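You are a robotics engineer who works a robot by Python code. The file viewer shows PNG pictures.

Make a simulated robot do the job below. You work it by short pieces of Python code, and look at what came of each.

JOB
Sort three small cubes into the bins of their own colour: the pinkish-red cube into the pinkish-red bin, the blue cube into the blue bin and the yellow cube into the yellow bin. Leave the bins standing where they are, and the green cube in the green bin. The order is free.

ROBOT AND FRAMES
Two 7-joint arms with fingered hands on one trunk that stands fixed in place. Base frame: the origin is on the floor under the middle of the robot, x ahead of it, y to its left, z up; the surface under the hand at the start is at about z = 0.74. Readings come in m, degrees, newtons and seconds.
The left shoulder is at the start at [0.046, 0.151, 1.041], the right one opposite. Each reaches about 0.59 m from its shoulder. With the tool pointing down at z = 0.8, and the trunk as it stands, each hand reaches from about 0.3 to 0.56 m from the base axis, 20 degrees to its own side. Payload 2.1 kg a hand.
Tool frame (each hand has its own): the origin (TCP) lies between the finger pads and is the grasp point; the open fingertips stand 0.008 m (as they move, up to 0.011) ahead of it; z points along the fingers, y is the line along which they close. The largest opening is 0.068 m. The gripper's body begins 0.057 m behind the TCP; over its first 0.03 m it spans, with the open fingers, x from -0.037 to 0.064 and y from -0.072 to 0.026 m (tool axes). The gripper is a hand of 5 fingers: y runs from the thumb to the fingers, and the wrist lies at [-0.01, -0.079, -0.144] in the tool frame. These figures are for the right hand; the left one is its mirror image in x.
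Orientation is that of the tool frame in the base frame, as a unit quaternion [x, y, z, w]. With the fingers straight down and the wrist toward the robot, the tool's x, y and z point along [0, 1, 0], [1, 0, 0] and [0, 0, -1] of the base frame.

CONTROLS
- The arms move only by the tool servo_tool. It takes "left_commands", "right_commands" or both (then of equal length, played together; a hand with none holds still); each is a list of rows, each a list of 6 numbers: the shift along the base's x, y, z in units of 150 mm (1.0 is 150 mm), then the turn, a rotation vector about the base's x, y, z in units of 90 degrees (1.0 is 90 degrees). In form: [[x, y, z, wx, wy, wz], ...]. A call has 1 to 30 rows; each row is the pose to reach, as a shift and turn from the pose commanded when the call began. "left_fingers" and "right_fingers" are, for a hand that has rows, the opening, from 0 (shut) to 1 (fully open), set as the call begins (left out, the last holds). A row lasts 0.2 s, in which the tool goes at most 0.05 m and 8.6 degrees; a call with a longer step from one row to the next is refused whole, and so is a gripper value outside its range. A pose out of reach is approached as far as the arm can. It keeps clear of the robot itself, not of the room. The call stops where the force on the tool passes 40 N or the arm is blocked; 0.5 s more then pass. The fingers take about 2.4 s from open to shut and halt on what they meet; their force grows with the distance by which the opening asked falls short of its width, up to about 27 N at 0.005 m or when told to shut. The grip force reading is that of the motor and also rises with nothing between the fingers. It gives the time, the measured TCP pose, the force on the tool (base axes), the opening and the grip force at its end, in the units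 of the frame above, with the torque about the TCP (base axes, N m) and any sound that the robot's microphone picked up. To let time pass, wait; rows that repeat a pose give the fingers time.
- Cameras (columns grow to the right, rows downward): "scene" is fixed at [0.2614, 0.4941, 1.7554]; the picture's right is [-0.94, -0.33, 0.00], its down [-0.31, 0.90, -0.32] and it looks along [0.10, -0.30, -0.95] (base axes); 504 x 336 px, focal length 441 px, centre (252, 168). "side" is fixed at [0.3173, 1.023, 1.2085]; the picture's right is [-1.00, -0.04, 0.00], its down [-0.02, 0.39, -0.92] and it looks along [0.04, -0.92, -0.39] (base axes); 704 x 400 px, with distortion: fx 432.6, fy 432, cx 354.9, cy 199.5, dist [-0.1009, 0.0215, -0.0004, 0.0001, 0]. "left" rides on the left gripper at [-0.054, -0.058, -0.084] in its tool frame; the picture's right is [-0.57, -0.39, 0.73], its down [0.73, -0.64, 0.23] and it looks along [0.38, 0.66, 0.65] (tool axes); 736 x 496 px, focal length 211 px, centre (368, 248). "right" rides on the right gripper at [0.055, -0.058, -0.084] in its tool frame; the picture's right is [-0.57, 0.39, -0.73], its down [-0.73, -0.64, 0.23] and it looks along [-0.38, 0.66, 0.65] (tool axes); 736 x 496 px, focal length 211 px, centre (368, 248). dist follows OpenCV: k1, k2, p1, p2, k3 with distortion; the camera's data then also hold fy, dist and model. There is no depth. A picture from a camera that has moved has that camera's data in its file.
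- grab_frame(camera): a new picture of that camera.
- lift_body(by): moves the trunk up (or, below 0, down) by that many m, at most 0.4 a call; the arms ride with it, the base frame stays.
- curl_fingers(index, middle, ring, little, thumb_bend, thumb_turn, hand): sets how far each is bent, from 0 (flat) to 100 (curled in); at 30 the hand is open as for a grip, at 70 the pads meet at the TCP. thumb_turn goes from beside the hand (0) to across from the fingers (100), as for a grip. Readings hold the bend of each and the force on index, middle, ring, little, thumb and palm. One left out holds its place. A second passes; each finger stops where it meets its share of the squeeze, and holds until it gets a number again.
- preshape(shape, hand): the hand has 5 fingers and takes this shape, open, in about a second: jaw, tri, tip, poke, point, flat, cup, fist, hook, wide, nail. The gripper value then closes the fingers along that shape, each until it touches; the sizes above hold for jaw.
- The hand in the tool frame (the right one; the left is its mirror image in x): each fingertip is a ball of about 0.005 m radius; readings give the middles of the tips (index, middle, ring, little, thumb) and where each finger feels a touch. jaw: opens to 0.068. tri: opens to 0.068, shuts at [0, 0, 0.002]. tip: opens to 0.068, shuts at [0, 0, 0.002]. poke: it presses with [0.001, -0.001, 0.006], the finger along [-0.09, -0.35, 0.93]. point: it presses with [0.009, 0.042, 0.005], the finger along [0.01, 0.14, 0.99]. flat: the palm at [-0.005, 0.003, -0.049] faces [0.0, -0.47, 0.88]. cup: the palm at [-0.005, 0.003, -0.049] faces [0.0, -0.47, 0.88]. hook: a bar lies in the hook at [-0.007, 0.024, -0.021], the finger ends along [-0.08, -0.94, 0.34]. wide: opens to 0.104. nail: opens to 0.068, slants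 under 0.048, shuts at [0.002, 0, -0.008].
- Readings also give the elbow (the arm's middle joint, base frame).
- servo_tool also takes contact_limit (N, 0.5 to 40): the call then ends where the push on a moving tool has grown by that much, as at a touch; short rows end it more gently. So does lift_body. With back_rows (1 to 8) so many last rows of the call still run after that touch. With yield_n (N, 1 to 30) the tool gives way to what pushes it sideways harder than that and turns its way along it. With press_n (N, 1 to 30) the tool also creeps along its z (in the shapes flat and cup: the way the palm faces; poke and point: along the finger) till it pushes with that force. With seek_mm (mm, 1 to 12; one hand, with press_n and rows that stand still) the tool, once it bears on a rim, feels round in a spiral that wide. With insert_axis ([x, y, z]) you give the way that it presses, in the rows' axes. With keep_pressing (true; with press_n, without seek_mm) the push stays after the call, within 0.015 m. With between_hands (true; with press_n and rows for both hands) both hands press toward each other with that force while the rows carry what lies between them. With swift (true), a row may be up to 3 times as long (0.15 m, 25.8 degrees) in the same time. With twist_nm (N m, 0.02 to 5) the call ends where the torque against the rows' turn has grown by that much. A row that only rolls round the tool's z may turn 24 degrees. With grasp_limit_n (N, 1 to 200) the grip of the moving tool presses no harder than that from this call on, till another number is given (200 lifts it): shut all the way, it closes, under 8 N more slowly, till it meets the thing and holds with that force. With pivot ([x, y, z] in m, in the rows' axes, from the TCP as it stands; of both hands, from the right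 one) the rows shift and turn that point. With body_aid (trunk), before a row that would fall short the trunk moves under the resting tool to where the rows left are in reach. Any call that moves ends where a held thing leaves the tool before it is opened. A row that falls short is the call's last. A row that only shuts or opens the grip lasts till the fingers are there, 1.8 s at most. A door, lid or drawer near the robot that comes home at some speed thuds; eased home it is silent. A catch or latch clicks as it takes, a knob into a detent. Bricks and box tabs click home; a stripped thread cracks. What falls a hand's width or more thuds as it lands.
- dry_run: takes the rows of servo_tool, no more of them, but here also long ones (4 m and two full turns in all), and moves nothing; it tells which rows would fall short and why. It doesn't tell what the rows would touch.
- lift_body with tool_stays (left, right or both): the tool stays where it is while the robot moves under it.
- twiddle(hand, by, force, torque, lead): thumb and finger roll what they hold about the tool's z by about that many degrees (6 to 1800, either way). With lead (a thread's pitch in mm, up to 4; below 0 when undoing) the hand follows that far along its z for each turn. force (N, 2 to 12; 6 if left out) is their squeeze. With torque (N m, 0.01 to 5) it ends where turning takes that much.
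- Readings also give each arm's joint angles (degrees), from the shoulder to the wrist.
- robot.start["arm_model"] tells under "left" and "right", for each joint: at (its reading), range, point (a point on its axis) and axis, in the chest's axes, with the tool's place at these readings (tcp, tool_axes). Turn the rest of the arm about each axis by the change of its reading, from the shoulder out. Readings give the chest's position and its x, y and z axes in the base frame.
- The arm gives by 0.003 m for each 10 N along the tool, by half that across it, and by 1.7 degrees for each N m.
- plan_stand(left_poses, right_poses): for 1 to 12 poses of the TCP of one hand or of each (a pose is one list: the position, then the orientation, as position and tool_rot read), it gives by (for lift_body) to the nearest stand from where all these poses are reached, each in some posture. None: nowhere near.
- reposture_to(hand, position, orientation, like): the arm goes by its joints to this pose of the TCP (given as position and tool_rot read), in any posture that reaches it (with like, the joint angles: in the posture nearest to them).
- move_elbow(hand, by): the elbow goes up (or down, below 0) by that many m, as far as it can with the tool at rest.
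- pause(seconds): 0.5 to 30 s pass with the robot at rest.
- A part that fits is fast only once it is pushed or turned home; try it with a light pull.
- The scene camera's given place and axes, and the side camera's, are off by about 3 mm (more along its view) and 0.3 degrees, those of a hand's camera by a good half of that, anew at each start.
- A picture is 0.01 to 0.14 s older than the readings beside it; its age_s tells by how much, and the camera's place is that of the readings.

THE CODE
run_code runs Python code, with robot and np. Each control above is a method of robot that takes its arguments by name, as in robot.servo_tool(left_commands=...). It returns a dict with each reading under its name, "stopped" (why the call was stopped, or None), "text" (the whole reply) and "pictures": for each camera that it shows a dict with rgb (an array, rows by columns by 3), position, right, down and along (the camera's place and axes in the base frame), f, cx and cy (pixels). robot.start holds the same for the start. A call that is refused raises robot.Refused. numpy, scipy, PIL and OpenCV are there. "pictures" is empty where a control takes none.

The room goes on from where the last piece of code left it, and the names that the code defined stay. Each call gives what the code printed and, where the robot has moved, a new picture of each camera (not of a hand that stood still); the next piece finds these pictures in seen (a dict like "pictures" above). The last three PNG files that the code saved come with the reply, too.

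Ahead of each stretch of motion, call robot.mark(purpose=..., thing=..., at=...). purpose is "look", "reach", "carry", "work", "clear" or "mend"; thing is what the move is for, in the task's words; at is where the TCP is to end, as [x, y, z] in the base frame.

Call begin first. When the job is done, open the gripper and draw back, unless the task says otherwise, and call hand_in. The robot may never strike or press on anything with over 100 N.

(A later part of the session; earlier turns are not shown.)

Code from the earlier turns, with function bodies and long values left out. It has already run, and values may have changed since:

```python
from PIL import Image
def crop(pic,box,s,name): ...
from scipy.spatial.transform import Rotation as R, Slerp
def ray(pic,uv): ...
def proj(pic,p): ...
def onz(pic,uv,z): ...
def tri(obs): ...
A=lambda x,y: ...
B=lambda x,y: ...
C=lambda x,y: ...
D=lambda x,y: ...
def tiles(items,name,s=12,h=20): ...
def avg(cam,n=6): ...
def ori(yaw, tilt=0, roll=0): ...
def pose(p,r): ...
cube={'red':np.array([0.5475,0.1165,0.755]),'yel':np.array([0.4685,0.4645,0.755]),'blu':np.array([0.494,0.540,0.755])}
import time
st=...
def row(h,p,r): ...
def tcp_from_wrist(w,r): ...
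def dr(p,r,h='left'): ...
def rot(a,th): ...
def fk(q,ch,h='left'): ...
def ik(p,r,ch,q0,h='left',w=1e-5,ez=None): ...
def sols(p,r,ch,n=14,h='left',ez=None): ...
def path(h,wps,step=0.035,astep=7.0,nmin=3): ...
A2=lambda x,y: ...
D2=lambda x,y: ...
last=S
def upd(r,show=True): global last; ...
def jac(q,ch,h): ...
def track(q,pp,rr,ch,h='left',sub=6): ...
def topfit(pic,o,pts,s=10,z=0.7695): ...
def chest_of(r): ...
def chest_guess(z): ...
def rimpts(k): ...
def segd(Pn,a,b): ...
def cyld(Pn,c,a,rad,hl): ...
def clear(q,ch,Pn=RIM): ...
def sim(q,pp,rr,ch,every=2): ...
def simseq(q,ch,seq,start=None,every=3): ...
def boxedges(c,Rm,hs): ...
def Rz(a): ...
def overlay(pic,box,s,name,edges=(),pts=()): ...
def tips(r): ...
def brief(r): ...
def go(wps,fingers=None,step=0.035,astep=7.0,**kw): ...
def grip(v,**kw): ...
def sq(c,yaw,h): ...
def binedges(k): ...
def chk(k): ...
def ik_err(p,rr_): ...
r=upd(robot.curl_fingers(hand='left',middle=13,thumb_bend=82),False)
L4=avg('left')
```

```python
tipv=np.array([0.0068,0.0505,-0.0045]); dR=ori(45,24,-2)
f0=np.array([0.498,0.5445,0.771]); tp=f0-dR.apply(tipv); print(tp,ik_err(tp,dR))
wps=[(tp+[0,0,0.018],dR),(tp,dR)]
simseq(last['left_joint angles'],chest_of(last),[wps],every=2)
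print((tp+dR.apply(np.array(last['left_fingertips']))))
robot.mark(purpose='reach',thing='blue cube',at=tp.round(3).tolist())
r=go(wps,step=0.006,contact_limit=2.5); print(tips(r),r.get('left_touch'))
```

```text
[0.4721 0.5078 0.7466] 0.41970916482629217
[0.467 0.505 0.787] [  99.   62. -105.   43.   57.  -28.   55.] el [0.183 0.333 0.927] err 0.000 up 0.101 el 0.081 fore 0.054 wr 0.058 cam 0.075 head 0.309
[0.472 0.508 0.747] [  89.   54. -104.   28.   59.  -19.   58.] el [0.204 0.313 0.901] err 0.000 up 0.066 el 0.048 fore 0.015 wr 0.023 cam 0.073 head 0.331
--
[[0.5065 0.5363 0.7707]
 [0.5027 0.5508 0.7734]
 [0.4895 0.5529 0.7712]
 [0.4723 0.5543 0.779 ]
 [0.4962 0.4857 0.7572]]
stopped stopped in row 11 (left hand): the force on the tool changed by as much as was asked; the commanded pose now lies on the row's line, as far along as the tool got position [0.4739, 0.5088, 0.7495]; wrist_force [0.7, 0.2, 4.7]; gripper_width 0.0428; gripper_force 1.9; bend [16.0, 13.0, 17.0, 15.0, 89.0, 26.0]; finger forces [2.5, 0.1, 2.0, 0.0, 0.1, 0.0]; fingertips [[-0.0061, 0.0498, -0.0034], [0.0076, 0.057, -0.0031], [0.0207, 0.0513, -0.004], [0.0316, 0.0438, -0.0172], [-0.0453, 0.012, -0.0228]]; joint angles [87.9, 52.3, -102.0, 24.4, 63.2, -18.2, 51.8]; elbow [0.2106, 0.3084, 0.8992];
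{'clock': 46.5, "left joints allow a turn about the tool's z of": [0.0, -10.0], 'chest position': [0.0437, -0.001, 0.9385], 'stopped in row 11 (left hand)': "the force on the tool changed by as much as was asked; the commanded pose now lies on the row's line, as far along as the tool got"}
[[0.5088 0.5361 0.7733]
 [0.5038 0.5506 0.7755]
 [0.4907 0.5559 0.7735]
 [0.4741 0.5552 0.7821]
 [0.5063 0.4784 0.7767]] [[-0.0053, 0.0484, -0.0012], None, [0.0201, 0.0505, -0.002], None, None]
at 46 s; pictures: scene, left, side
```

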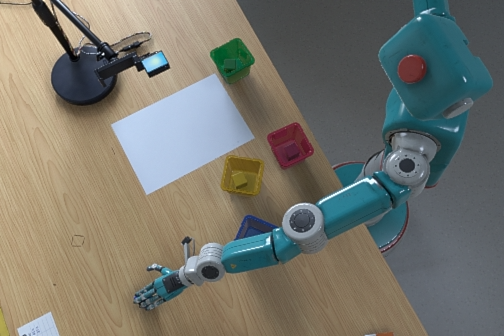

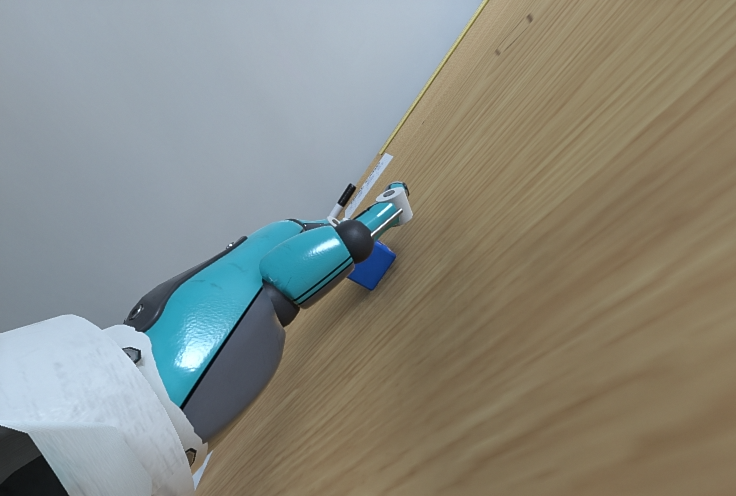

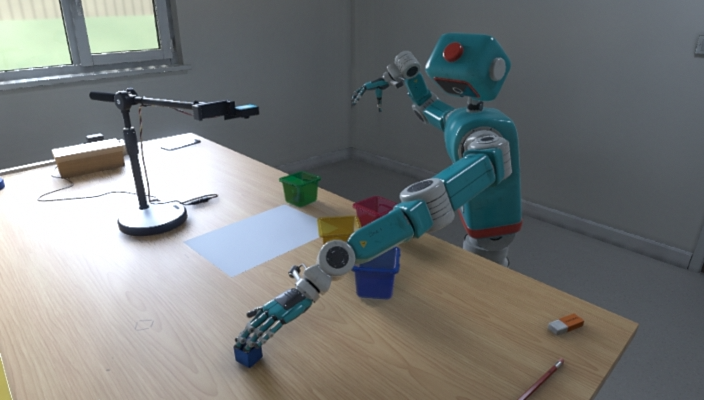

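```python
tv=np.array([0.0073,0.0505,-0.0037]); p0,r0=st['left']; F0=p0+r0.apply(tv)
u=Rz(47)@[1,0,0]; r1=ori(47,12,-2); gsl=Slerp([0,1],R.concatenate([r0,r1]))
v=np.array([.3,.6,.8,1,1,1,1,1,1,1,.8,.4]); s=np.cumsum(v)/v.sum()
rr=R.concatenate([r0,gsl(np.clip(s,0,1))]); pp=np.vstack([p0]+[F0-u*0.065*s[i]-rr[i+1].apply(tv) for i in range(len(s))])
rows=[row('left',pp[i],rr[i]) for i in range(1,len(pp))]
sim(last['left_joint angles'],pp,rr,chest_of(last),2)
d=robot.dry_run(left_commands=rows)['text'];print(d)
cl=min(min(clear(q_,chest_of(last)).values()) for q_,_,_ in track(last['left_joint angles'],pp,rr,chest_of(last)))
if d.startswith('every row') and cl>0.01:
    robot.mark(purpose='work',thing='blue cube (draw it into reach)',at=pp[-1].round(3).tolist())
    r=upd(robot.servo_tool(left_commands=rows,press_n=4,insert_axis=[0,0,-1]),False); brief(r); print(tips(r),r.get('left_touch'))
```

```text
[0.472 0.507 0.75 ] [  89.   54. -103.   28.   60.  -20.   56.] el [0.203 0.313 0.901] err 0.000 up 0.068 el 0.048 fore 0.017 wr 0.025 cam 0.072 head 0.330
[0.466 0.5   0.751] [  91.   60. -104.   40.   51.  -25.   65.] el [0.189 0.327 0.91 ] err 0.000 up 0.084 el 0.065 fore 0.019 wr 0.025 cam 0.066 head 0.328
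[0.457 0.489 0.753] [  94.   64. -104.   51.   48.  -31.   68.] el [0.174 0.337 0.918] err 0.000 up 0.099 el 0.080 fore 0.022 wr 0.025 cam 0.058 head 0.324
[0.447 0.479 0.755] [  96.   68. -103.   59.   48.  -36.   68.] el [0.163 0.344 0.923] err 0.000 up 0.110 el 0.092 fore 0.026 wr 0.025 cam 0.052 head 0.320
[0.438 0.469 0.757] [  98.   71. -103.   65.   48.  -41.   68.] el [0.153 0.349 0.927] err 0.000 up 0.120 el 0.101 fore 0.032 wr 0.023 cam 0.048 head 0.315
[0.43  0.46  0.759] [  99.   73. -103.   70.   49.  -45.   68.] el [0.146 0.353 0.929] err 0.000 up 0.127 el 0.109 fore 0.037 wr 0.021 cam 0.044 head 0.310
[0.428 0.458 0.76 ] [ 100.   74. -103.   71.   49.  -46.   68.] el [0.144 0.354 0.93 ] err 0.000 up 0.128 el 0.110 fore 0.039 wr 0.021 cam 0.044 head 0.309
every row is in reach
left fingertips at the last pose, as now bent (base frame): [[0.463, 0.489, 0.772], [0.458, 0.503, 0.772], [0.445, 0.507, 0.771], [0.43, 0.508, 0.782], [0.463, 0.432, 0.784]]
stopped None position [0.4255, 0.4561, 0.7497]; wrist_force [-0.3, -0.1, 0.6]; gripper_width 0.0432; gripper_force 0.1; bend [17.0, 13.0, 17.0, 15.0, 89.0, 26.0]; finger forces [0.0, 0.0, 0.0, 0.0, 0.0, 0.1]; fingertips [[-0.0061, 0.0507, -0.0032], [0.0076, 0.057, -0.0031], [0.0193, 0.0508, -0.0048], [0.0316, 0.0438, -0.0172], [-0.0453, 0.012, -0.0228]]; joint angles [97.2, 74.0, -101.8, 71.8, 48.3, -45.3, 69.6]; elbow [0.1488, 0.3544, 0.9207];
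{'clock': 49.4, "left joints allow a turn about the tool's z of": [20.0, -60.0], 'chest position': [0.0441, -0.0001, 0.9384]}
[[0.4631 0.4881 0.7632]
 [0.4572 0.502  0.7639]
 [0.4443 0.5053 0.7639]
 [0.4286 0.5071 0.7742]
 [0.4628 0.4311 0.7761]] None
at 49 s; pictures: scene, left, side
```

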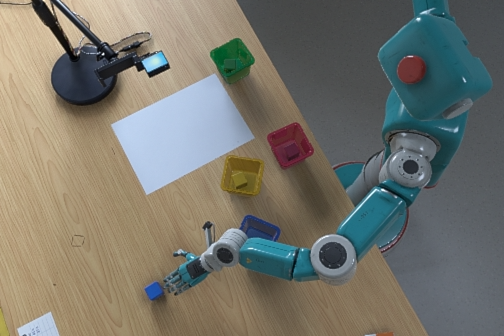

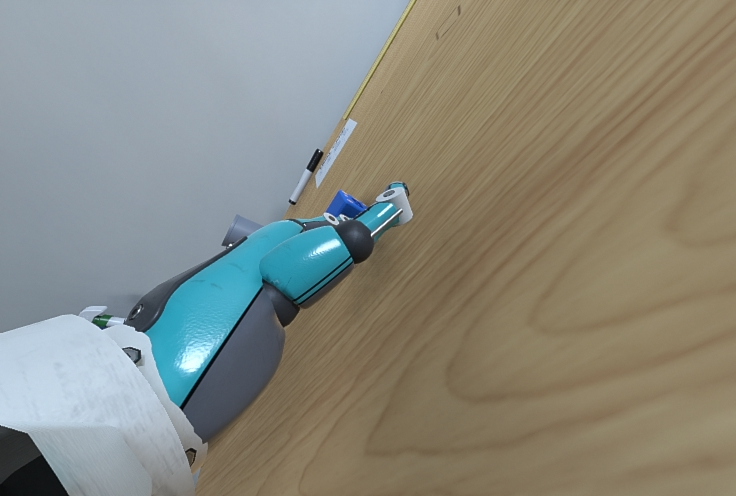

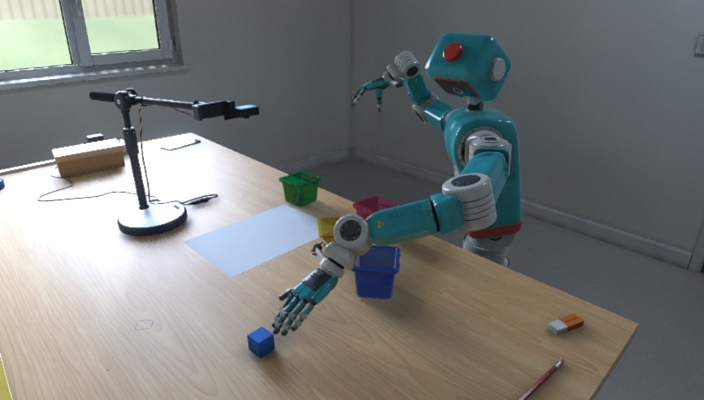

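```python
Sx=avg('side');Tx=avg('scene')
c=onz(Tx,(153.5,291.5),0.7695);print(c)
c[2]=0.756
tiles([[(Tx,c),(Sx,c)]],'a.png',s=12,h=25)
overlay(Sx,(290,200,420,310),7,'b.png',binedges('blu')[:4])
```

```text
[0.4774 0.5193 0.7695]
(np.int64(130), np.int64(267)) (np.int64(237), np.int64(317))
at 49 s; pictures: a.png, b.png
```

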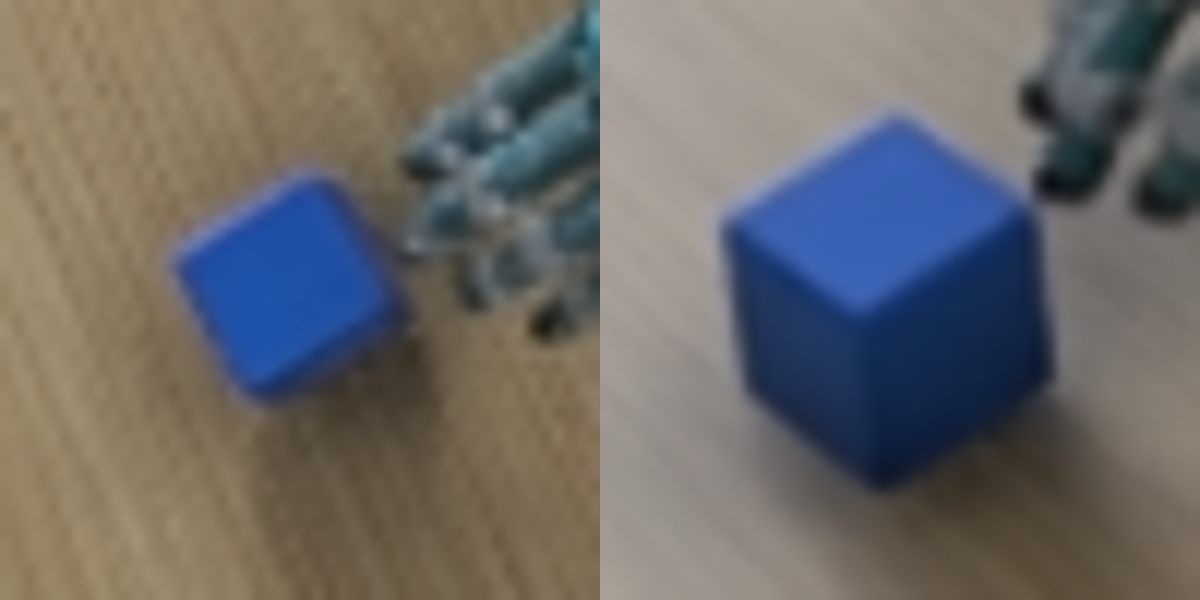

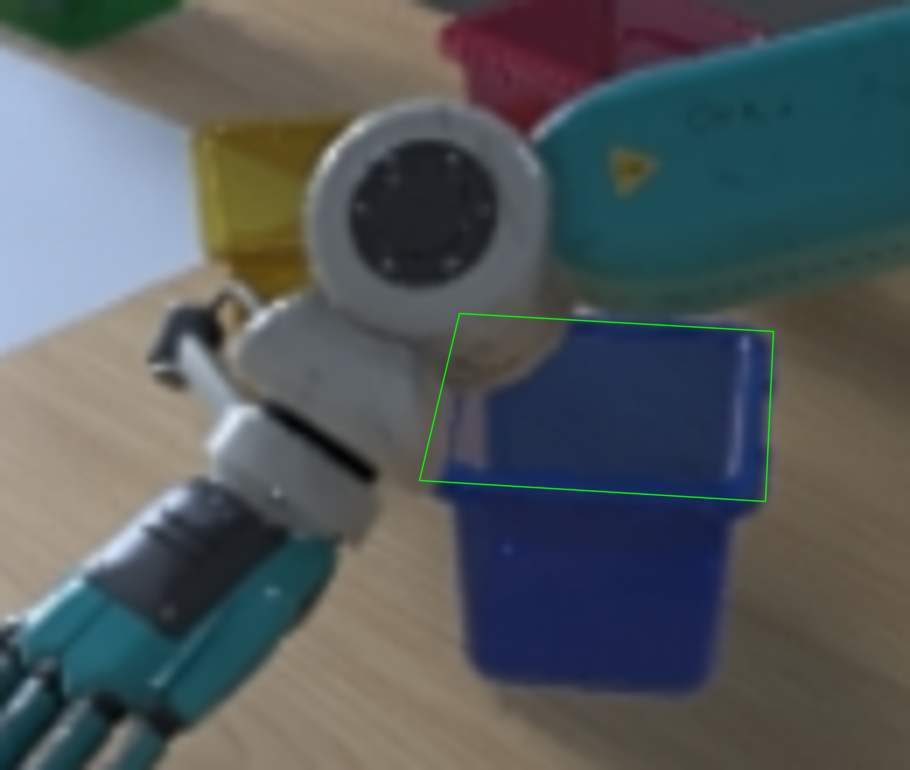

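```python
topfit(Tx,(130,267),[(315,168),(392,310),(250,402),(168,262)],s=12)
topfit(Sx,(237-50,317),[(897,105),(1035,205),(863,322),(720,218)],s=12)
cb=np.array([0.4805,0.5205,0.755]); u=Rz(48)@[1,0,0]
dR=ori(47,22,-2); tv=np.array([0.0066,0.0507,-0.004])
F=np.r_[(cb+u*0.027)[:2],0.766]; tp=F-dR.apply(tv); print(tp,ik_err(tp,dR))
p0,r0=st['left']; Fn=p0+r0.apply(tv); rm=ori(47,16,-2)
wps=[(Fn+[0,0,0.024]-rm.apply(tv),rm),(F-u*0.012+[0,0,0.026]-dR.apply(tv),dR),(tp+[0,0,0.013],dR)]
simseq(last['left_joint angles'],chest_of(last),[wps,[(tp,dR)]],every=1)
rows,pp,rr=path('left',wps+[(tp,dR)],step=0.015);print(robot.dry_run(left_commands=rows)['text'])
```

```text
[0.4782 0.5179 0.7695] [0.0292 0.029  0.0292 0.0302] [51. 52. 54. 52.]
[0.4793 0.5192 0.7695] [0.0283 0.0279 0.0286 0.0286] [50. 53. 52. 53.]
[0.4729 0.5022 0.7435] 0.41983757321269877
[0.426 0.457 0.768] [  99.   76. -101.   76.   44.  -48.   72.] el [0.136 0.357 0.93 ] err 0.000 up 0.134 el 0.116 fore 0.043 wr 0.022 cam 0.044 head 0.305
[0.443 0.472 0.77 ] [  98.   72. -101.   67.   41.  -42.   73.] el [0.151 0.35  0.927] err 0.000 up 0.121 el 0.103 fore 0.037 wr 0.028 cam 0.054 head 0.308
[0.468 0.496 0.768] [  95.   61. -101.   45.   48.  -31.   65.] el [0.186 0.33  0.918] err 0.000 up 0.092 el 0.072 fore 0.034 wr 0.038 cam 0.073 head 0.311
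[0.473 0.502 0.757] [  91.   55. -101.   32.   57.  -26.   57.] el [0.203 0.316 0.908] err 0.000 up 0.074 el 0.054 fore 0.026 wr 0.033 cam 0.077 head 0.318
--
[0.473 0.502 0.753] [  90.   54. -101.   31.   57.  -25.   57.] el [0.204 0.314 0.906] err 0.000 up 0.071 el 0.051 fore 0.022 wr 0.030 cam 0.077 head 0.320
[0.473 0.502 0.746] [  89.   53. -101.   28.   58.  -24.   56.] el [0.207 0.31  0.901] err 0.000 up 0.066 el 0.046 fore 0.016 wr 0.024 cam 0.077 head 0.324
[0.473 0.502 0.744] [  88.   52. -100.   27.   59.  -23.   56.] el [0.208 0.309 0.899] err 0.000 up 0.063 el 0.043 fore 0.014 wr 0.022 cam 0.077 head 0.326
--
every row is in reach
left fingertips at the last pose, as now bent (base frame): [[0.509, 0.533, 0.767], [0.503, 0.546, 0.768], [0.49, 0.55, 0.767], [0.473, 0.55, 0.775], [0.508, 0.475, 0.771]]
at 49 s; pictures: scene, side
```

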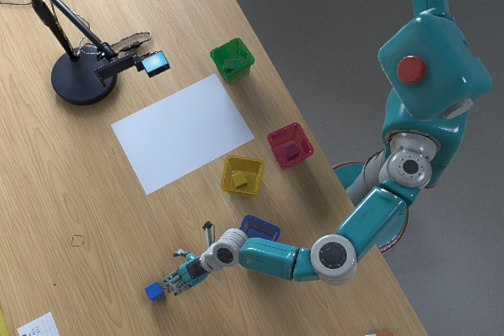

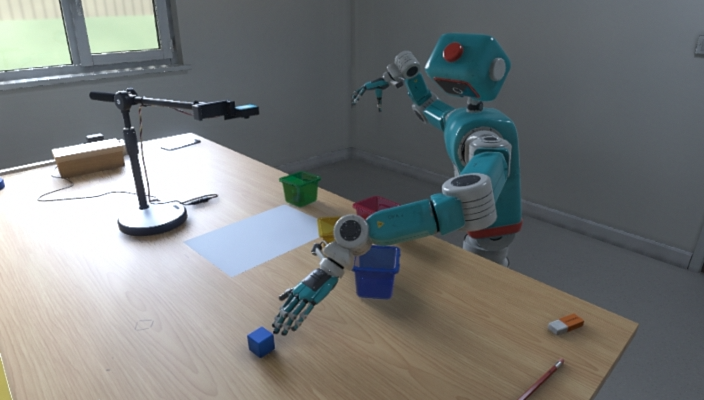

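```python
cb=np.array([0.4817,0.519,0.755]); u=Rz(52)@[1,0,0]
dR=ori(49,22,-2)
F=np.r_[(cb+u*0.026)[:2],0.765]; tp=F-dR.apply(tv); print(tp,ik_err(tp,dR))
wps=[(Fn+[0,0,0.024]-rm.apply(tv),rm),(F-u*0.014+[0,0,0.026]-dR.apply(tv),dR),(tp+[0,0,0.014],dR)]
robot.mark(purpose='mend',thing='blue cube (hook its far edge)',at=tp.round(3).tolist())
r=go(wps,step=0.018)
if r['stopped'] is None:
    r=go([(tp,dR)],step=0.005,contact_limit=2.5); print(tips(r),r.get('left_touch'))
```

```text
[0.4734 0.5003 0.7425] 0.41931333836888585
stopped None position [0.4757, 0.5004, 0.7574]; wrist_force [0.2, -0.2, 0.7]; gripper_width 0.0432; gripper_force 0.1; bend [17.0, 13.0, 17.0, 15.0, 89.0, 26.0]; finger forces [0.0, 0.0, 0.1, 0.0, 0.1, 0.0]; fingertips [[-0.0061, 0.0507, -0.0032], [0.0076, 0.057, -0.0031], [0.0193, 0.0508, -0.0048], [0.0316, 0.0438, -0.0172], [-0.0453, 0.012, -0.0228]]; joint angles [90.6, 54.0, -98.6, 31.5, 52.8, -28.2, 60.4]; elbow [0.2076, 0.3116, 0.9055];
{'clock': 51.9, "left joints allow a turn about the tool's z of": [10.0, -10.0], 'chest position': [0.0443, -0.0001, 0.9384]}
stopped None position [0.4718, 0.5001, 0.7419]; wrist_force [0.4, 0.2, 0.8]; gripper_width 0.0431; gripper_force 0.4; bend [16.0, 13.0, 17.0, 15.0, 89.0, 26.0]; finger forces [0.7, 0.0, 0.0, 0.1, 0.0, 0.0]; fingertips [[-0.0059, 0.0521, -0.005], [0.0076, 0.057, -0.0031], [0.0193, 0.0508, -0.0048], [0.0316, 0.0438, -0.0172], [-0.0453, 0.012, -0.0228]]; joint angles [87.8, 53.9, -98.6, 31.6, 50.2, -26.4, 64.6]; elbow [0.2052, 0.3119, 0.899];
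{'clock': 53.5, "left joints allow a turn about the tool's z of": [10.0, -10.0], 'chest position': [0.0444, -0.0002, 0.9384]}
[[0.5061 0.5318 0.7661]
 [0.4994 0.5447 0.7657]
 [0.4864 0.5475 0.7646]
 [0.4696 0.5474 0.7731]
 [0.507  0.473  0.769 ]] [[-0.0061, 0.0422, -0.0127], None, None, None, None]
at 53 s; pictures: scene, left, side
```

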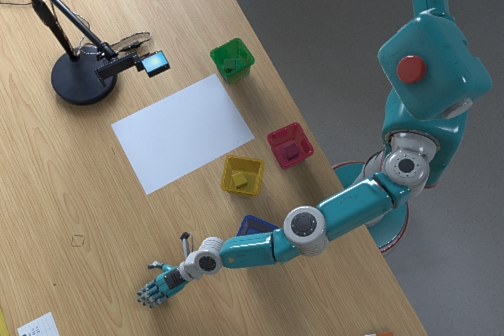

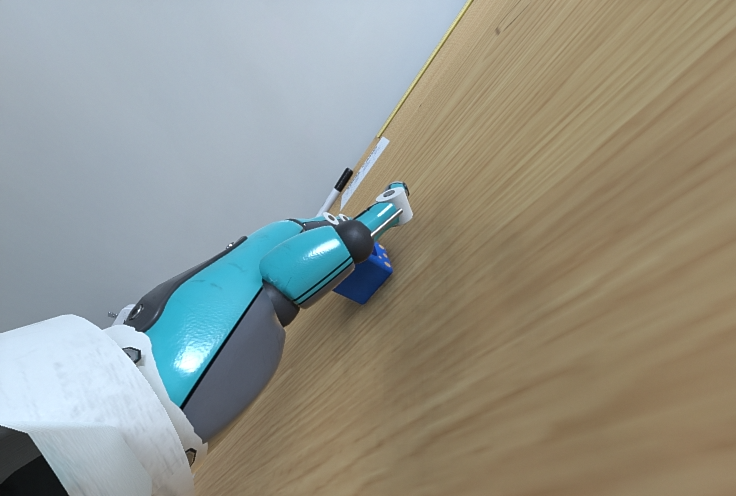

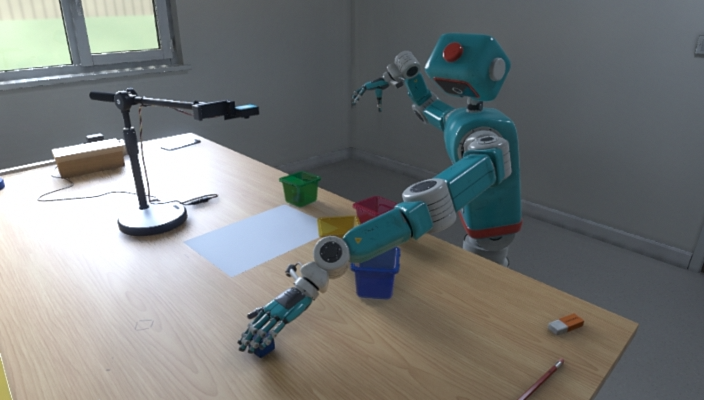

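```python
overlay(avg('side'),(215,285,315,385),9,'a.png',(),tips(last))
```

```text
at 53 s; pictures: a.png
```

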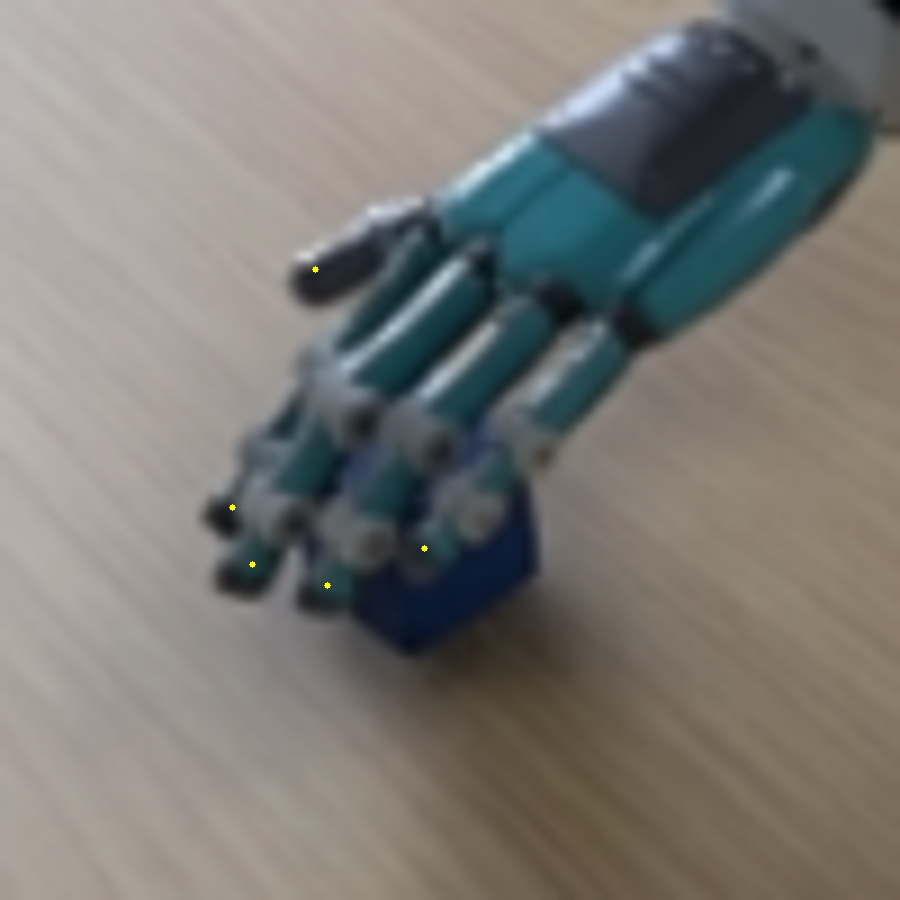

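```python
p0,r0=st['left']; F0=p0+r0.apply(tv); u=Rz(50)@[1,0,0]; r1=ori(50,11,-2); gsl=Slerp([0,1],R.concatenate([r0,r1]))
v=np.array([.5,.8,1,1,1,1,1,.8,.5]); s=np.clip(np.cumsum(v)/v.sum(),0,1)
rr=R.concatenate([r0,gsl(s)]); pp=np.vstack([p0]+[F0-(u*0.042+[0,0,0.005])*s[i]-rr[i+1].apply(tv) for i in range(len(s))])
rows=[row('left',pp[i],rr[i]) for i in range(1,len(pp))]
sim(last['left_joint angles'],pp,rr,chest_of(last),2)
d=robot.dry_run(left_commands=rows)['text'];print(d)
cl=min(min(clear(q_,chest_of(last)).values()) for q_,_,_ in track(last['left_joint angles'],pp,rr,chest_of(last)))
if d.startswith('every row') and cl>0.008:
    robot.mark(purpose='work',thing='blue cube (draw it into reach)',at=pp[-1].round(3).tolist())
    r=upd(robot.servo_tool(left_commands=rows,contact_limit=10),False); brief(r); print(tips(r),r.get('left_touch'))
```

```text
[0.47  0.498 0.742] [ 88.  55. -99.  34.  50. -28.  65.] el [0.201 0.316 0.903] err 0.000 up 0.070 el 0.050 fore 0.013 wr 0.020 cam 0.077 head 0.323
[0.463 0.489 0.743] [ 90.  59. -99.  43.  49. -33.  67.] el [0.19  0.326 0.909] err 0.000 up 0.082 el 0.062 fore 0.017 wr 0.022 cam 0.072 head 0.319
[0.455 0.48  0.744] [ 92.  63. -99.  50.  50. -38.  67.] el [0.181 0.333 0.914] err 0.000 up 0.092 el 0.072 fore 0.021 wr 0.023 cam 0.067 head 0.316
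[0.448 0.471 0.745] [ 93.  65. -99.  56.  51. -42.  66.] el [0.174 0.338 0.919] err 0.000 up 0.100 el 0.080 fore 0.026 wr 0.023 cam 0.062 head 0.313
[0.443 0.465 0.746] [ 94.  66. -99.  59.  53. -45.  65.] el [0.169 0.341 0.921] err 0.000 up 0.104 el 0.085 fore 0.029 wr 0.023 cam 0.060 head 0.310
every row is in reach
left fingertips at the last pose, as now bent (base frame): [[0.479, 0.501, 0.761], [0.473, 0.513, 0.76], [0.46, 0.516, 0.76], [0.444, 0.517, 0.77], [0.482, 0.443, 0.772]]
stopped None position [0.4432, 0.4669, 0.7442]; wrist_force [0.4, 0.5, -0.8]; gripper_width 0.0417; gripper_force 0.0; bend [20.0, 13.0, 17.0, 15.0, 89.0, 26.0]; finger forces [0.1, 0.0, 0.0, 0.1, 0.0, 0.0]; fingertips [[-0.0057, 0.0468, -0.002], [0.0076, 0.057, -0.0031], [0.0193, 0.0508, -0.0048], [0.0316, 0.0438, -0.0172], [-0.0453, 0.012, -0.0228]]; joint angles [93.3, 66.7, -97.7, 58.9, 51.2, -44.0, 66.1]; elbow [0.1708, 0.3417, 0.9191];
{'clock': 56.6, "left joints allow a turn about the tool's z of": [20.0, -40.0], 'chest position': [0.0443, -0.0001, 0.9384]}
[[0.4767 0.4981 0.7557]
 [0.4728 0.5142 0.7584]
 [0.4597 0.5169 0.7584]
 [0.444  0.518  0.7688]
 [0.4818 0.4436 0.7703]] None
at 57 s; pictures: scene, left, side
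```

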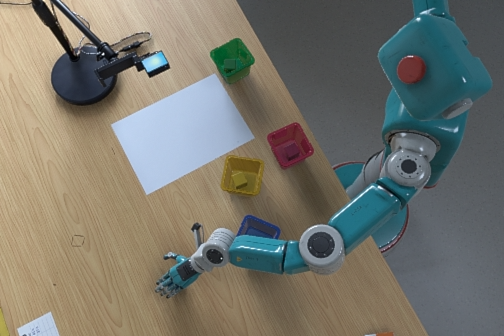

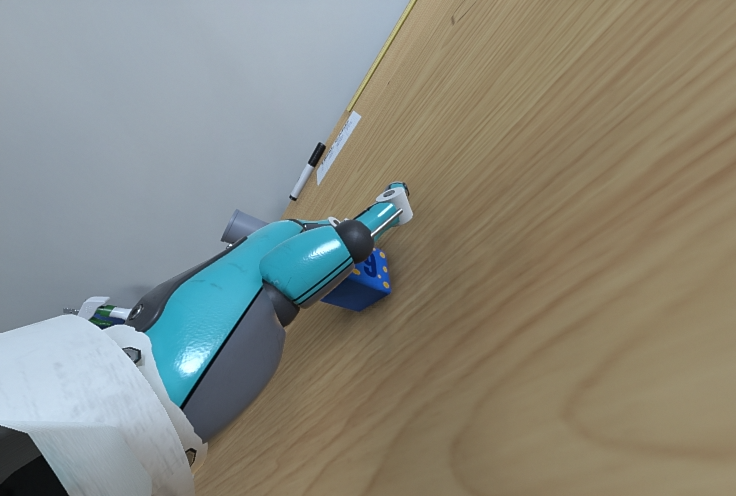

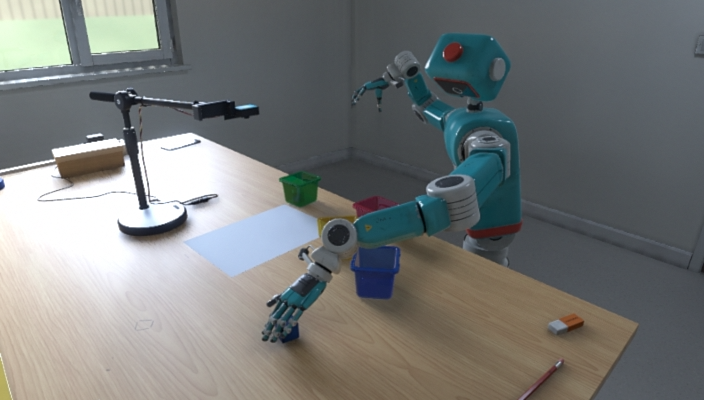

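```python
L5=avg('left');Sx=avg('side')
for p_ in (L5,Sx): p_['rgb']=(255*(p_['rgb']/255.)**0.7).astype(np.uint8)
pts=np.array([onz(L5,uv,0.741) for uv in [(392.5,292),(359,312),(385,251)]]);print(pts)
e=pts[1]-pts[0]; yw=np.degrees(np.arctan2(e[1],e[0]))-90; print(yw,np.linalg.norm(e))
cb=(pts[0]+pts[1])/2+Rz(yw)@[0.014,0,0.014];print(cb)
overlay(L5,(300,220,420,330),8,'a.png',boxedges(cb,Rz(yw),0.014))
overlay(Sx,(250,290,330,360),10,'b.png',boxedges(cb,Rz(yw),0.014),tips(last))
```

```text
[[0.4444 0.4644 0.741 ]
 [0.4279 0.489  0.741 ]
 [0.4684 0.4817 0.741 ]]
33.96417703269526 0.029678157633376008
[0.4478 0.4845 0.755 ]
at 57 s; pictures: a.png, b.png
```

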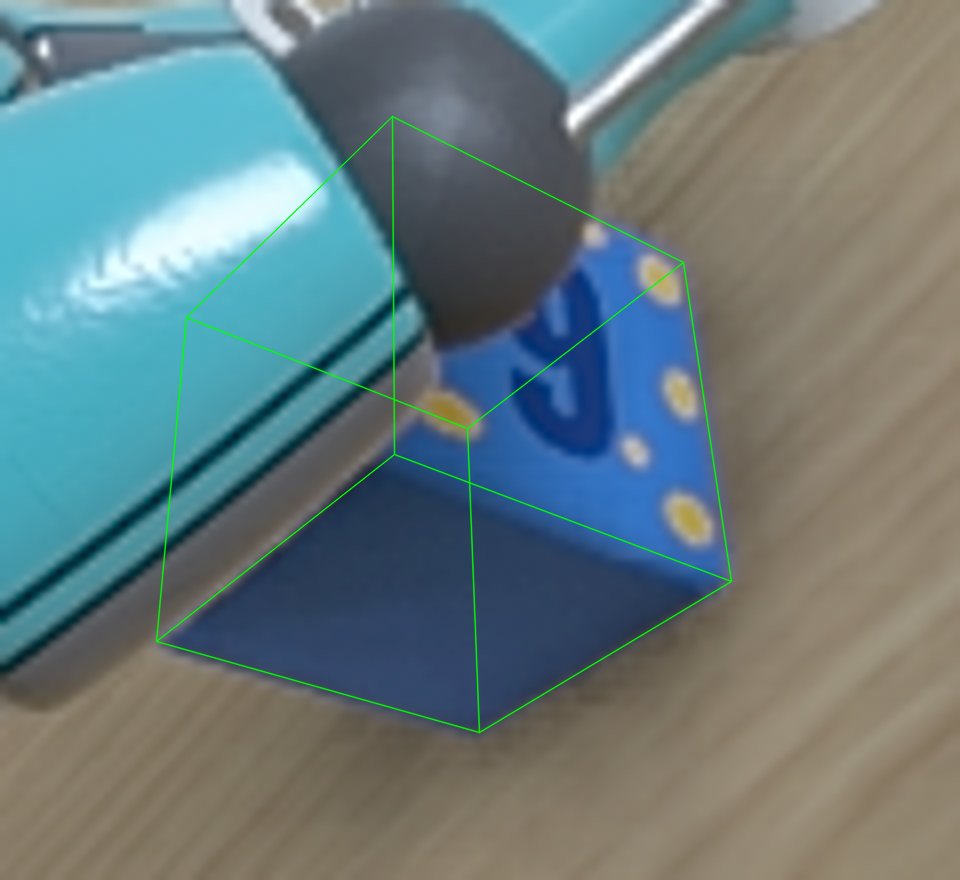

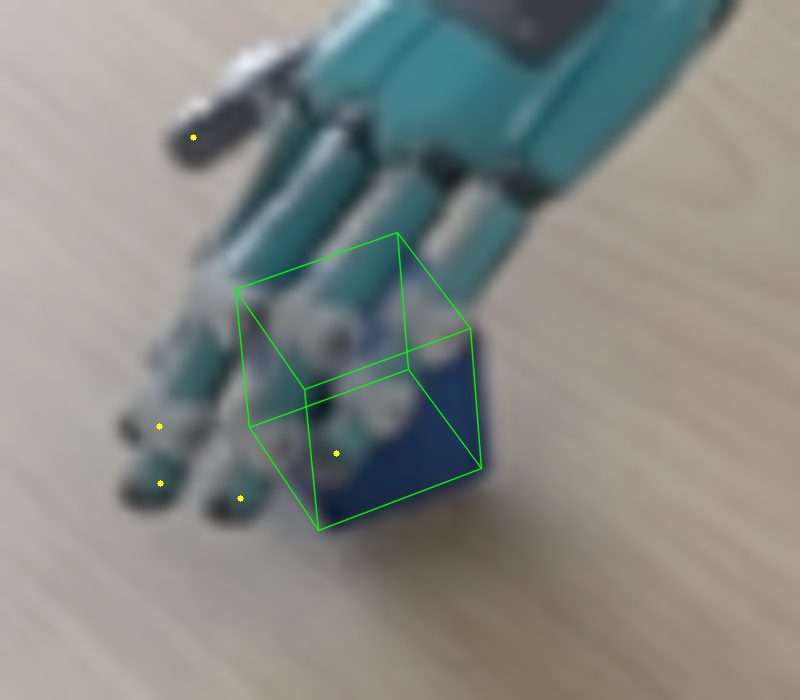

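```python
gR=ori(36,10,-1); gb=np.array([0.4483,0.4850,0.758])-gR.apply([0.001,0,0]); print(ik_err(gb,gR))
robot.mark(purpose='reach',thing='blue cube',at=gb.round(3).tolist())
r=go([(gb+[0,0,0.026],gR)],fingers=0.8,step=0.006)
for i in range(3):
    if r['left_bend'][5]>94 and r['left_fingertips'][4][1]<-0.027: break
    r=upd(robot.pause(seconds=0.6),False); brief(r)
if r['stopped'] is None and r['left_bend'][5]>94 and r['left_fingertips'][4][1]<-0.027:
    L6=robot.grab_frame(camera='left')['pictures']['left']
    overlay(L6,(300,200,480,380),5,'a.png',boxedges(cb,Rz(yw),0.014),tips(last))
```

```text
0.4108117932802634
stopped None position [0.4486, 0.4864, 0.7853]; wrist_force [-1.1, -0.4, -0.2]; gripper_width 0.0548; gripper_force 0.1; bend [38.0, 38.0, 38.0, 39.0, 38.0, 98.0]; finger forces [0.1, 0.0, 0.1, 0.0, 0.0, 0.0]; fingertips [[-0.0039, 0.032, 0.0032], [0.0063, 0.0303, 0.0027], [0.019, 0.0322, 0.0012], [0.0282, 0.0323, -0.0104], [0.0005, -0.0321, 0.002]]; joint angles [97.3, 65.2, -91.2, 44.5, 76.1, -41.1, 23.7]; elbow [0.1759, 0.3374, 0.9289];
{'clock': 58.9, "left joints allow a turn about the tool's z of": [10.0, -40.0], 'chest position': [0.0443, 0.0, 0.9384]}
at 59 s; pictures: scene, left, side, a.png
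```

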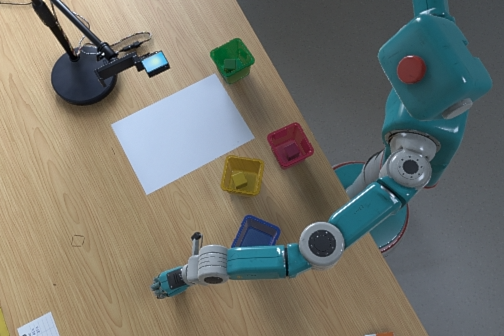

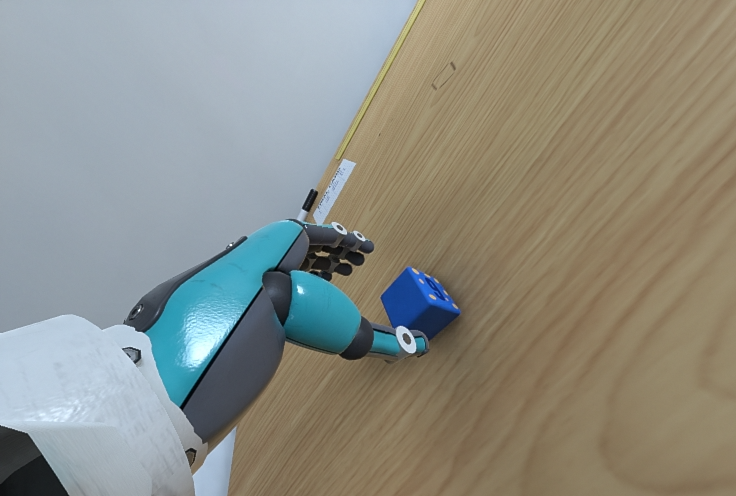

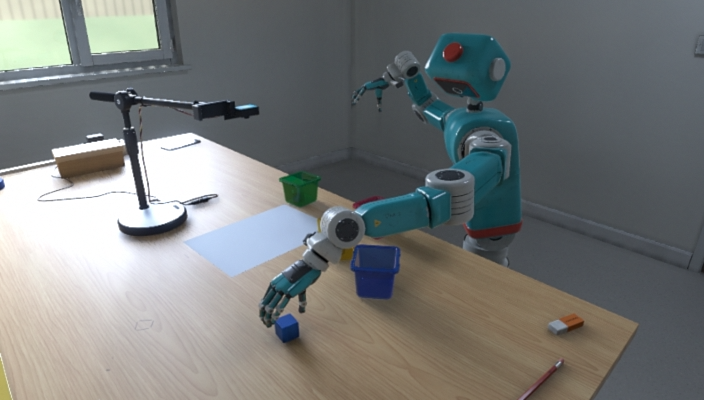

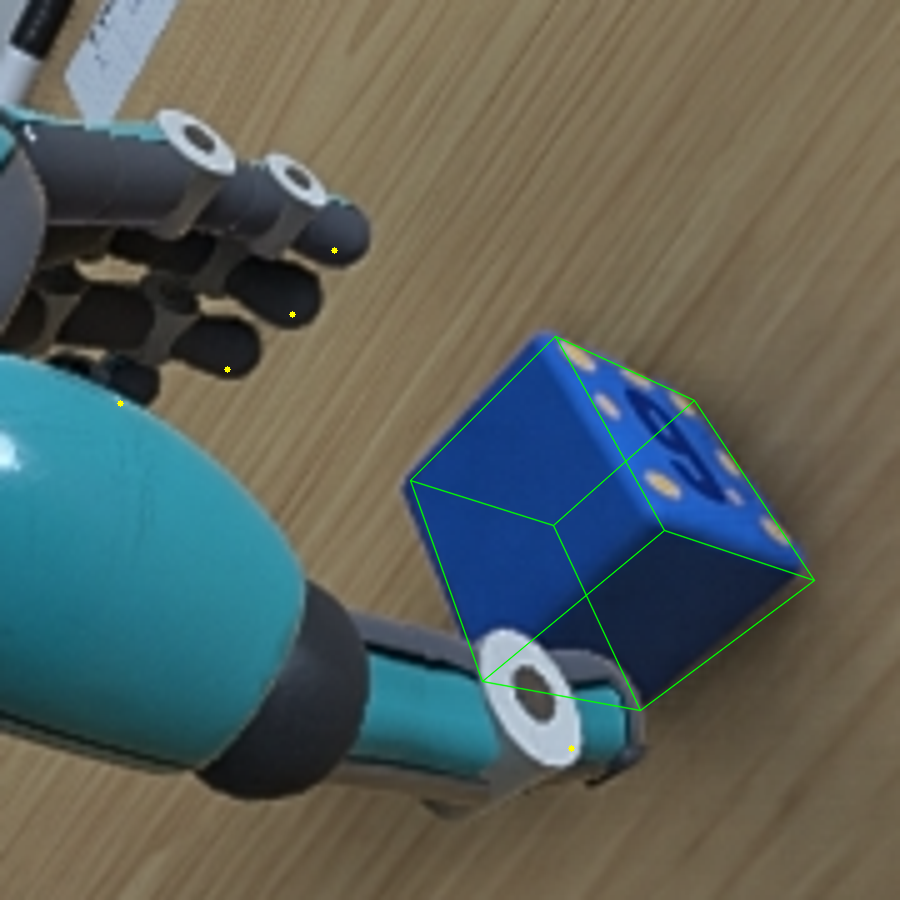

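```python
gb=np.array([0.449,0.486,0.7575])
r=go([(gb,gR)],step=0.012)
if r['stopped'] is None and max(r['left_finger forces'])<0.5:
    r=grip(0.3,grasp_limit_n=10); print(r.get('left_touch'))
for bR in [ori(-4.5,3,-2),ori(85.5,3,-2)]:
    b=np.array([0.305,0.348,0.788])-bR.apply([0.008,0.003,-0.012])*[1,1,0]
    wps=[(st['left'][0]+[-0.005,-0.005,0.055],gR),([0.385,0.42,0.852],Slerp([0,1],R.concatenate([gR,bR]))(0.45)),(b+[0,0,0.052],bR)]
    simseq(last['left_joint angles'],chest_of(last),[wps,[(b,bR)]],every=2)
    print(robot.dry_run(left_commands=path('left',wps+[(b,bR)])[0])['text'])
```

```text
stopped None position [0.4489, 0.4843, 0.7571]; wrist_force [0.6, 0.1, 0.4]; gripper_width 0.0548; gripper_force 0.1; bend [38.0, 38.0, 38.0, 39.0, 38.0, 98.0]; finger forces [0.1, 0.1, 0.0, 0.0, 0.0, 0.1]; fingertips [[-0.0039, 0.032, 0.0032], [0.0063, 0.0303, 0.0027], [0.019, 0.0322, 0.0012], [0.0282, 0.0323, -0.0104], [0.0005, -0.0321, 0.002]]; joint angles [91.6, 63.4, -90.7, 41.5, 77.8, -36.1, 23.8]; elbow [0.183, 0.3361, 0.9159];
{'clock': 60.1, "left joints allow a turn about the tool's z of": [0.0, -40.0], 'chest position': [0.0443, 0.0, 0.9384]}
stopped None position [0.449, 0.4841, 0.7575]; wrist_force [0.0, -0.2, -0.5]; gripper_width 0.0223; gripper_force 10.1; bend [55.0, 57.0, 57.0, 64.0, 54.0, 100.0]; finger forces [5.1, 3.4, 1.5, 0.1, 9.7, 0.0]; fingertips [[-0.005, 0.0165, 0.0025], [0.0069, 0.0158, 0.003], [0.0189, 0.0167, 0.0002], [0.0281, 0.011, -0.0077], [-0.0011, -0.0186, 0.0017]]; joint angles [91.7, 63.3, -90.7, 41.5, 77.8, -36.1, 23.8]; elbow [0.183, 0.3361, 0.9159];
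{'clock': 61.7, "left joints allow a turn about the tool's z of": [0.0, -40.0], 'chest position': [0.0443, -0.0001, 0.9384]}
[[-0.0053, 0.0147, 0.0028], [0.0072, 0.0125, 0.0019], [0.017, 0.0131, -0.0004], None, [-0.0013, -0.0169, 0.0031]]
[0.448 0.483 0.78 ] [ 96.  65. -91.  44.  76. -41.  24.] el [0.175 0.338 0.927] err 0.000 up 0.106 el 0.086 fore 0.071 wr 0.067 cam 0.062 head 0.313
[0.431 0.466 0.832] [106.  74. -89.  60.  74. -52.  21.] el [0.145 0.354 0.945] err 0.000 up 0.139 el 0.121 fore 0.110 wr 0.099 cam 0.089 head 0.294
[0.38  0.415 0.852] [110.  90. -86.  88.  79. -61.  17.] el [0.086 0.369 0.943] err 0.000 up 0.181 el 0.162 fore 0.134 wr 0.109 cam 0.106 head 0.306
[0.331 0.368 0.849] [111. 101. -85. 107.  87. -64.  10.] el [0.042 0.37  0.936] err 0.000 up 0.181 el 0.194 fore 0.143 wr 0.107 cam 0.104 head 0.332
[0.302 0.34  0.84 ] [112. 108. -86. 117.  92. -65.   5.] el [0.017 0.366 0.93 ] err 0.000 up 0.181 el 0.213 fore 0.143 wr 0.100 cam 0.101 head 0.353
--
[0.302 0.34  0.825] [110. 109. -89. 118.  91. -61.   5.] el [0.014 0.366 0.929] err 0.000 up 0.181 el 0.216 fore 0.129 wr 0.085 cam 0.087 head 0.357
[0.302 0.34  0.788] [108. 110. -97. 118.  87. -51.   5.] el [0.01  0.365 0.928] err 0.000 up 0.181 el 0.221 fore 0.094 wr 0.048 cam 0.052 head 0.370
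--
every row is in reach
left fingertips at the last pose, as now bent (base frame): [[0.319, 0.332, 0.786], [0.319, 0.344, 0.786], [0.319, 0.355, 0.788], [0.315, 0.366, 0.796], [0.283, 0.339, 0.785]]
[0.448 0.483 0.78 ] [ 96.  65. -91.  45.  76. -41.  24.] el [0.175 0.338 0.928] err 0.000 up 0.106 el 0.086 fore 0.072 wr 0.067 cam 0.062 head 0.312
[0.433 0.468 0.83 ] [107.  72. -91.  63.  62. -57.  41.] el [0.151 0.351 0.946] err 0.000 up 0.135 el 0.118 fore 0.109 wr 0.094 cam 0.097 head 0.281
[0.39  0.425 0.852] [112.  80. -90.  90.  52. -81.  67.] el [0.121 0.362 0.949] err 0.000 up 0.158 el 0.140 fore 0.127 wr 0.106 cam 0.112 head 0.256
[0.353 0.387 0.851] [ 113.   82.  -90.  106.   52. -100.   88.] el [0.114 0.364 0.949] err 0.000 up 0.163 el 0.145 fore 0.130 wr 0.111 cam 0.110 head 0.248
[0.321 0.353 0.843] [ 112.   82.  -90.  117.   57. -114.  107.] el [0.116 0.363 0.948] err 0.000 up 0.162 el 0.144 fore 0.128 wr 0.102 cam 0.103 head 0.245
[0.313 0.345 0.84 ] [ 112.   81.  -90.  119.   59. -115.  113.] el [0.117 0.363 0.948] err 0.005 up 0.161 el 0.143 fore 0.127 wr 0.099 cam 0.100 head 0.243
--
[0.313 0.345 0.825] [ 110.   80.  -92.  119.   58. -114.  115.] el [0.12  0.362 0.946] err 0.000 up 0.157 el 0.138 fore 0.115 wr 0.084 cam 0.084 head 0.247
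[0.313 0.345 0.788] [ 105.   81.  -97.  120.   54. -108.  120.] el [0.119 0.363 0.938] err 0.000 up 0.152 el 0.132 fore 0.087 wr 0.047 cam 0.047 head 0.265
--
every row is in reach
left fingertips at the last pose, as now bent (base frame): [[0.32, 0.361, 0.786], [0.308, 0.361, 0.786], [0.297, 0.361, 0.788], [0.286, 0.357, 0.796], [0.313, 0.325, 0.785]]
at 62 s; pictures: scene, left, side
```

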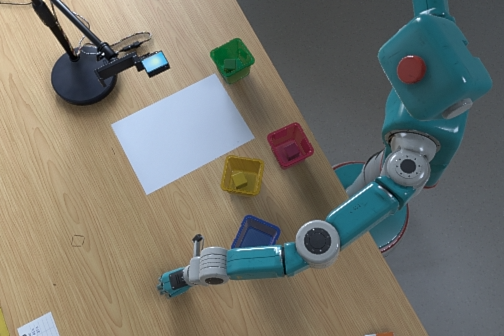

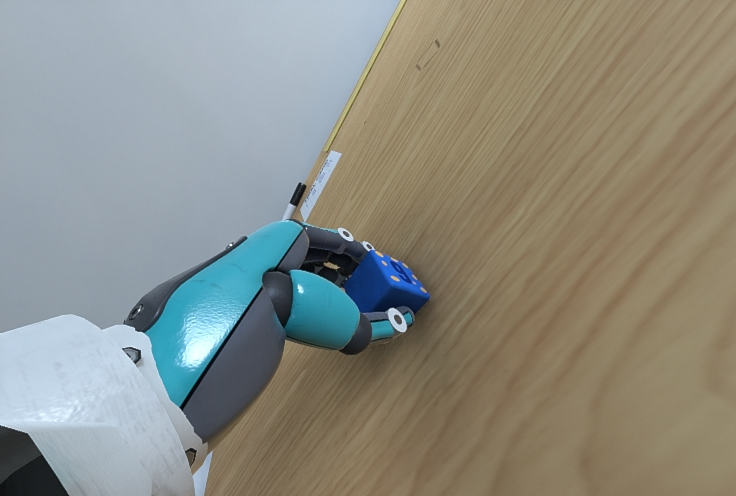

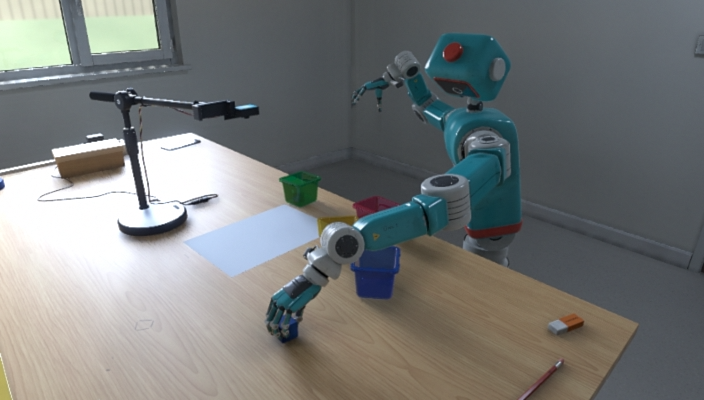

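```python
bR=ori(-4.5,3,-2); b=np.array([0.305,0.348,0.788])-bR.apply([0.008,0.003,-0.012])*[1,1,0]
robot.mark(purpose='carry',thing='blue cube',at=b.round(3).tolist())
r=go([(st['left'][0]+[-0.005,-0.005,0.055],gR),([0.385,0.42,0.852],ori(18,7,-1.5)),(b+[0,0,0.052],bR)])
```

```text
stopped None position [0.3017, 0.3375, 0.8409]; wrist_force [0.7, 0.0, -0.4]; gripper_width 0.0236; gripper_force 10.3; bend [56.0, 57.0, 58.0, 64.0, 53.0, 100.0]; finger forces [4.7, 3.4, 1.8, 0.0, 9.9, 0.1]; fingertips [[-0.004, 0.0162, 0.0024], [0.0091, 0.0161, 0.0014], [0.0189, 0.0167, 0.0002], [0.0281, 0.011, -0.0077], [-0.0001, -0.0188, 0.0014]]; joint angles [115.8, 108.6, -89.1, 117.5, 91.1, -65.2, 5.7]; elbow [0.0134, 0.3635, 0.9241];
{'clock': 64.6, "left joints allow a turn about the tool's z of": [170.0, -90.0], 'chest position': [0.0433, 0.0005, 0.9382]}
at 65 s; pictures: scene, left, side
```

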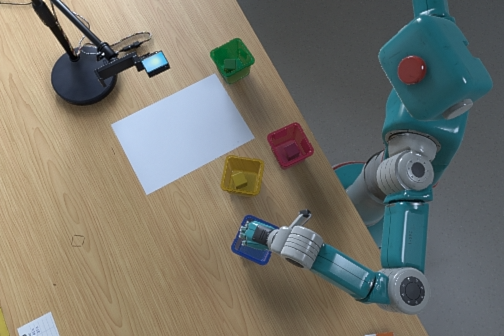

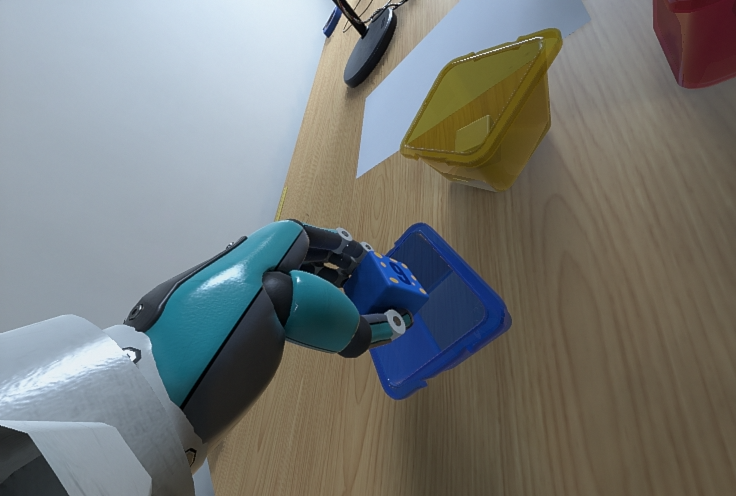

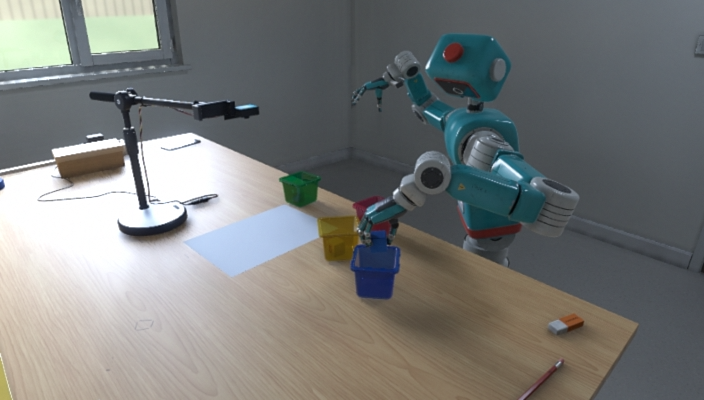

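```python
chk('blu')
```

```text
at 65 s; pictures: a.png, b.png
```

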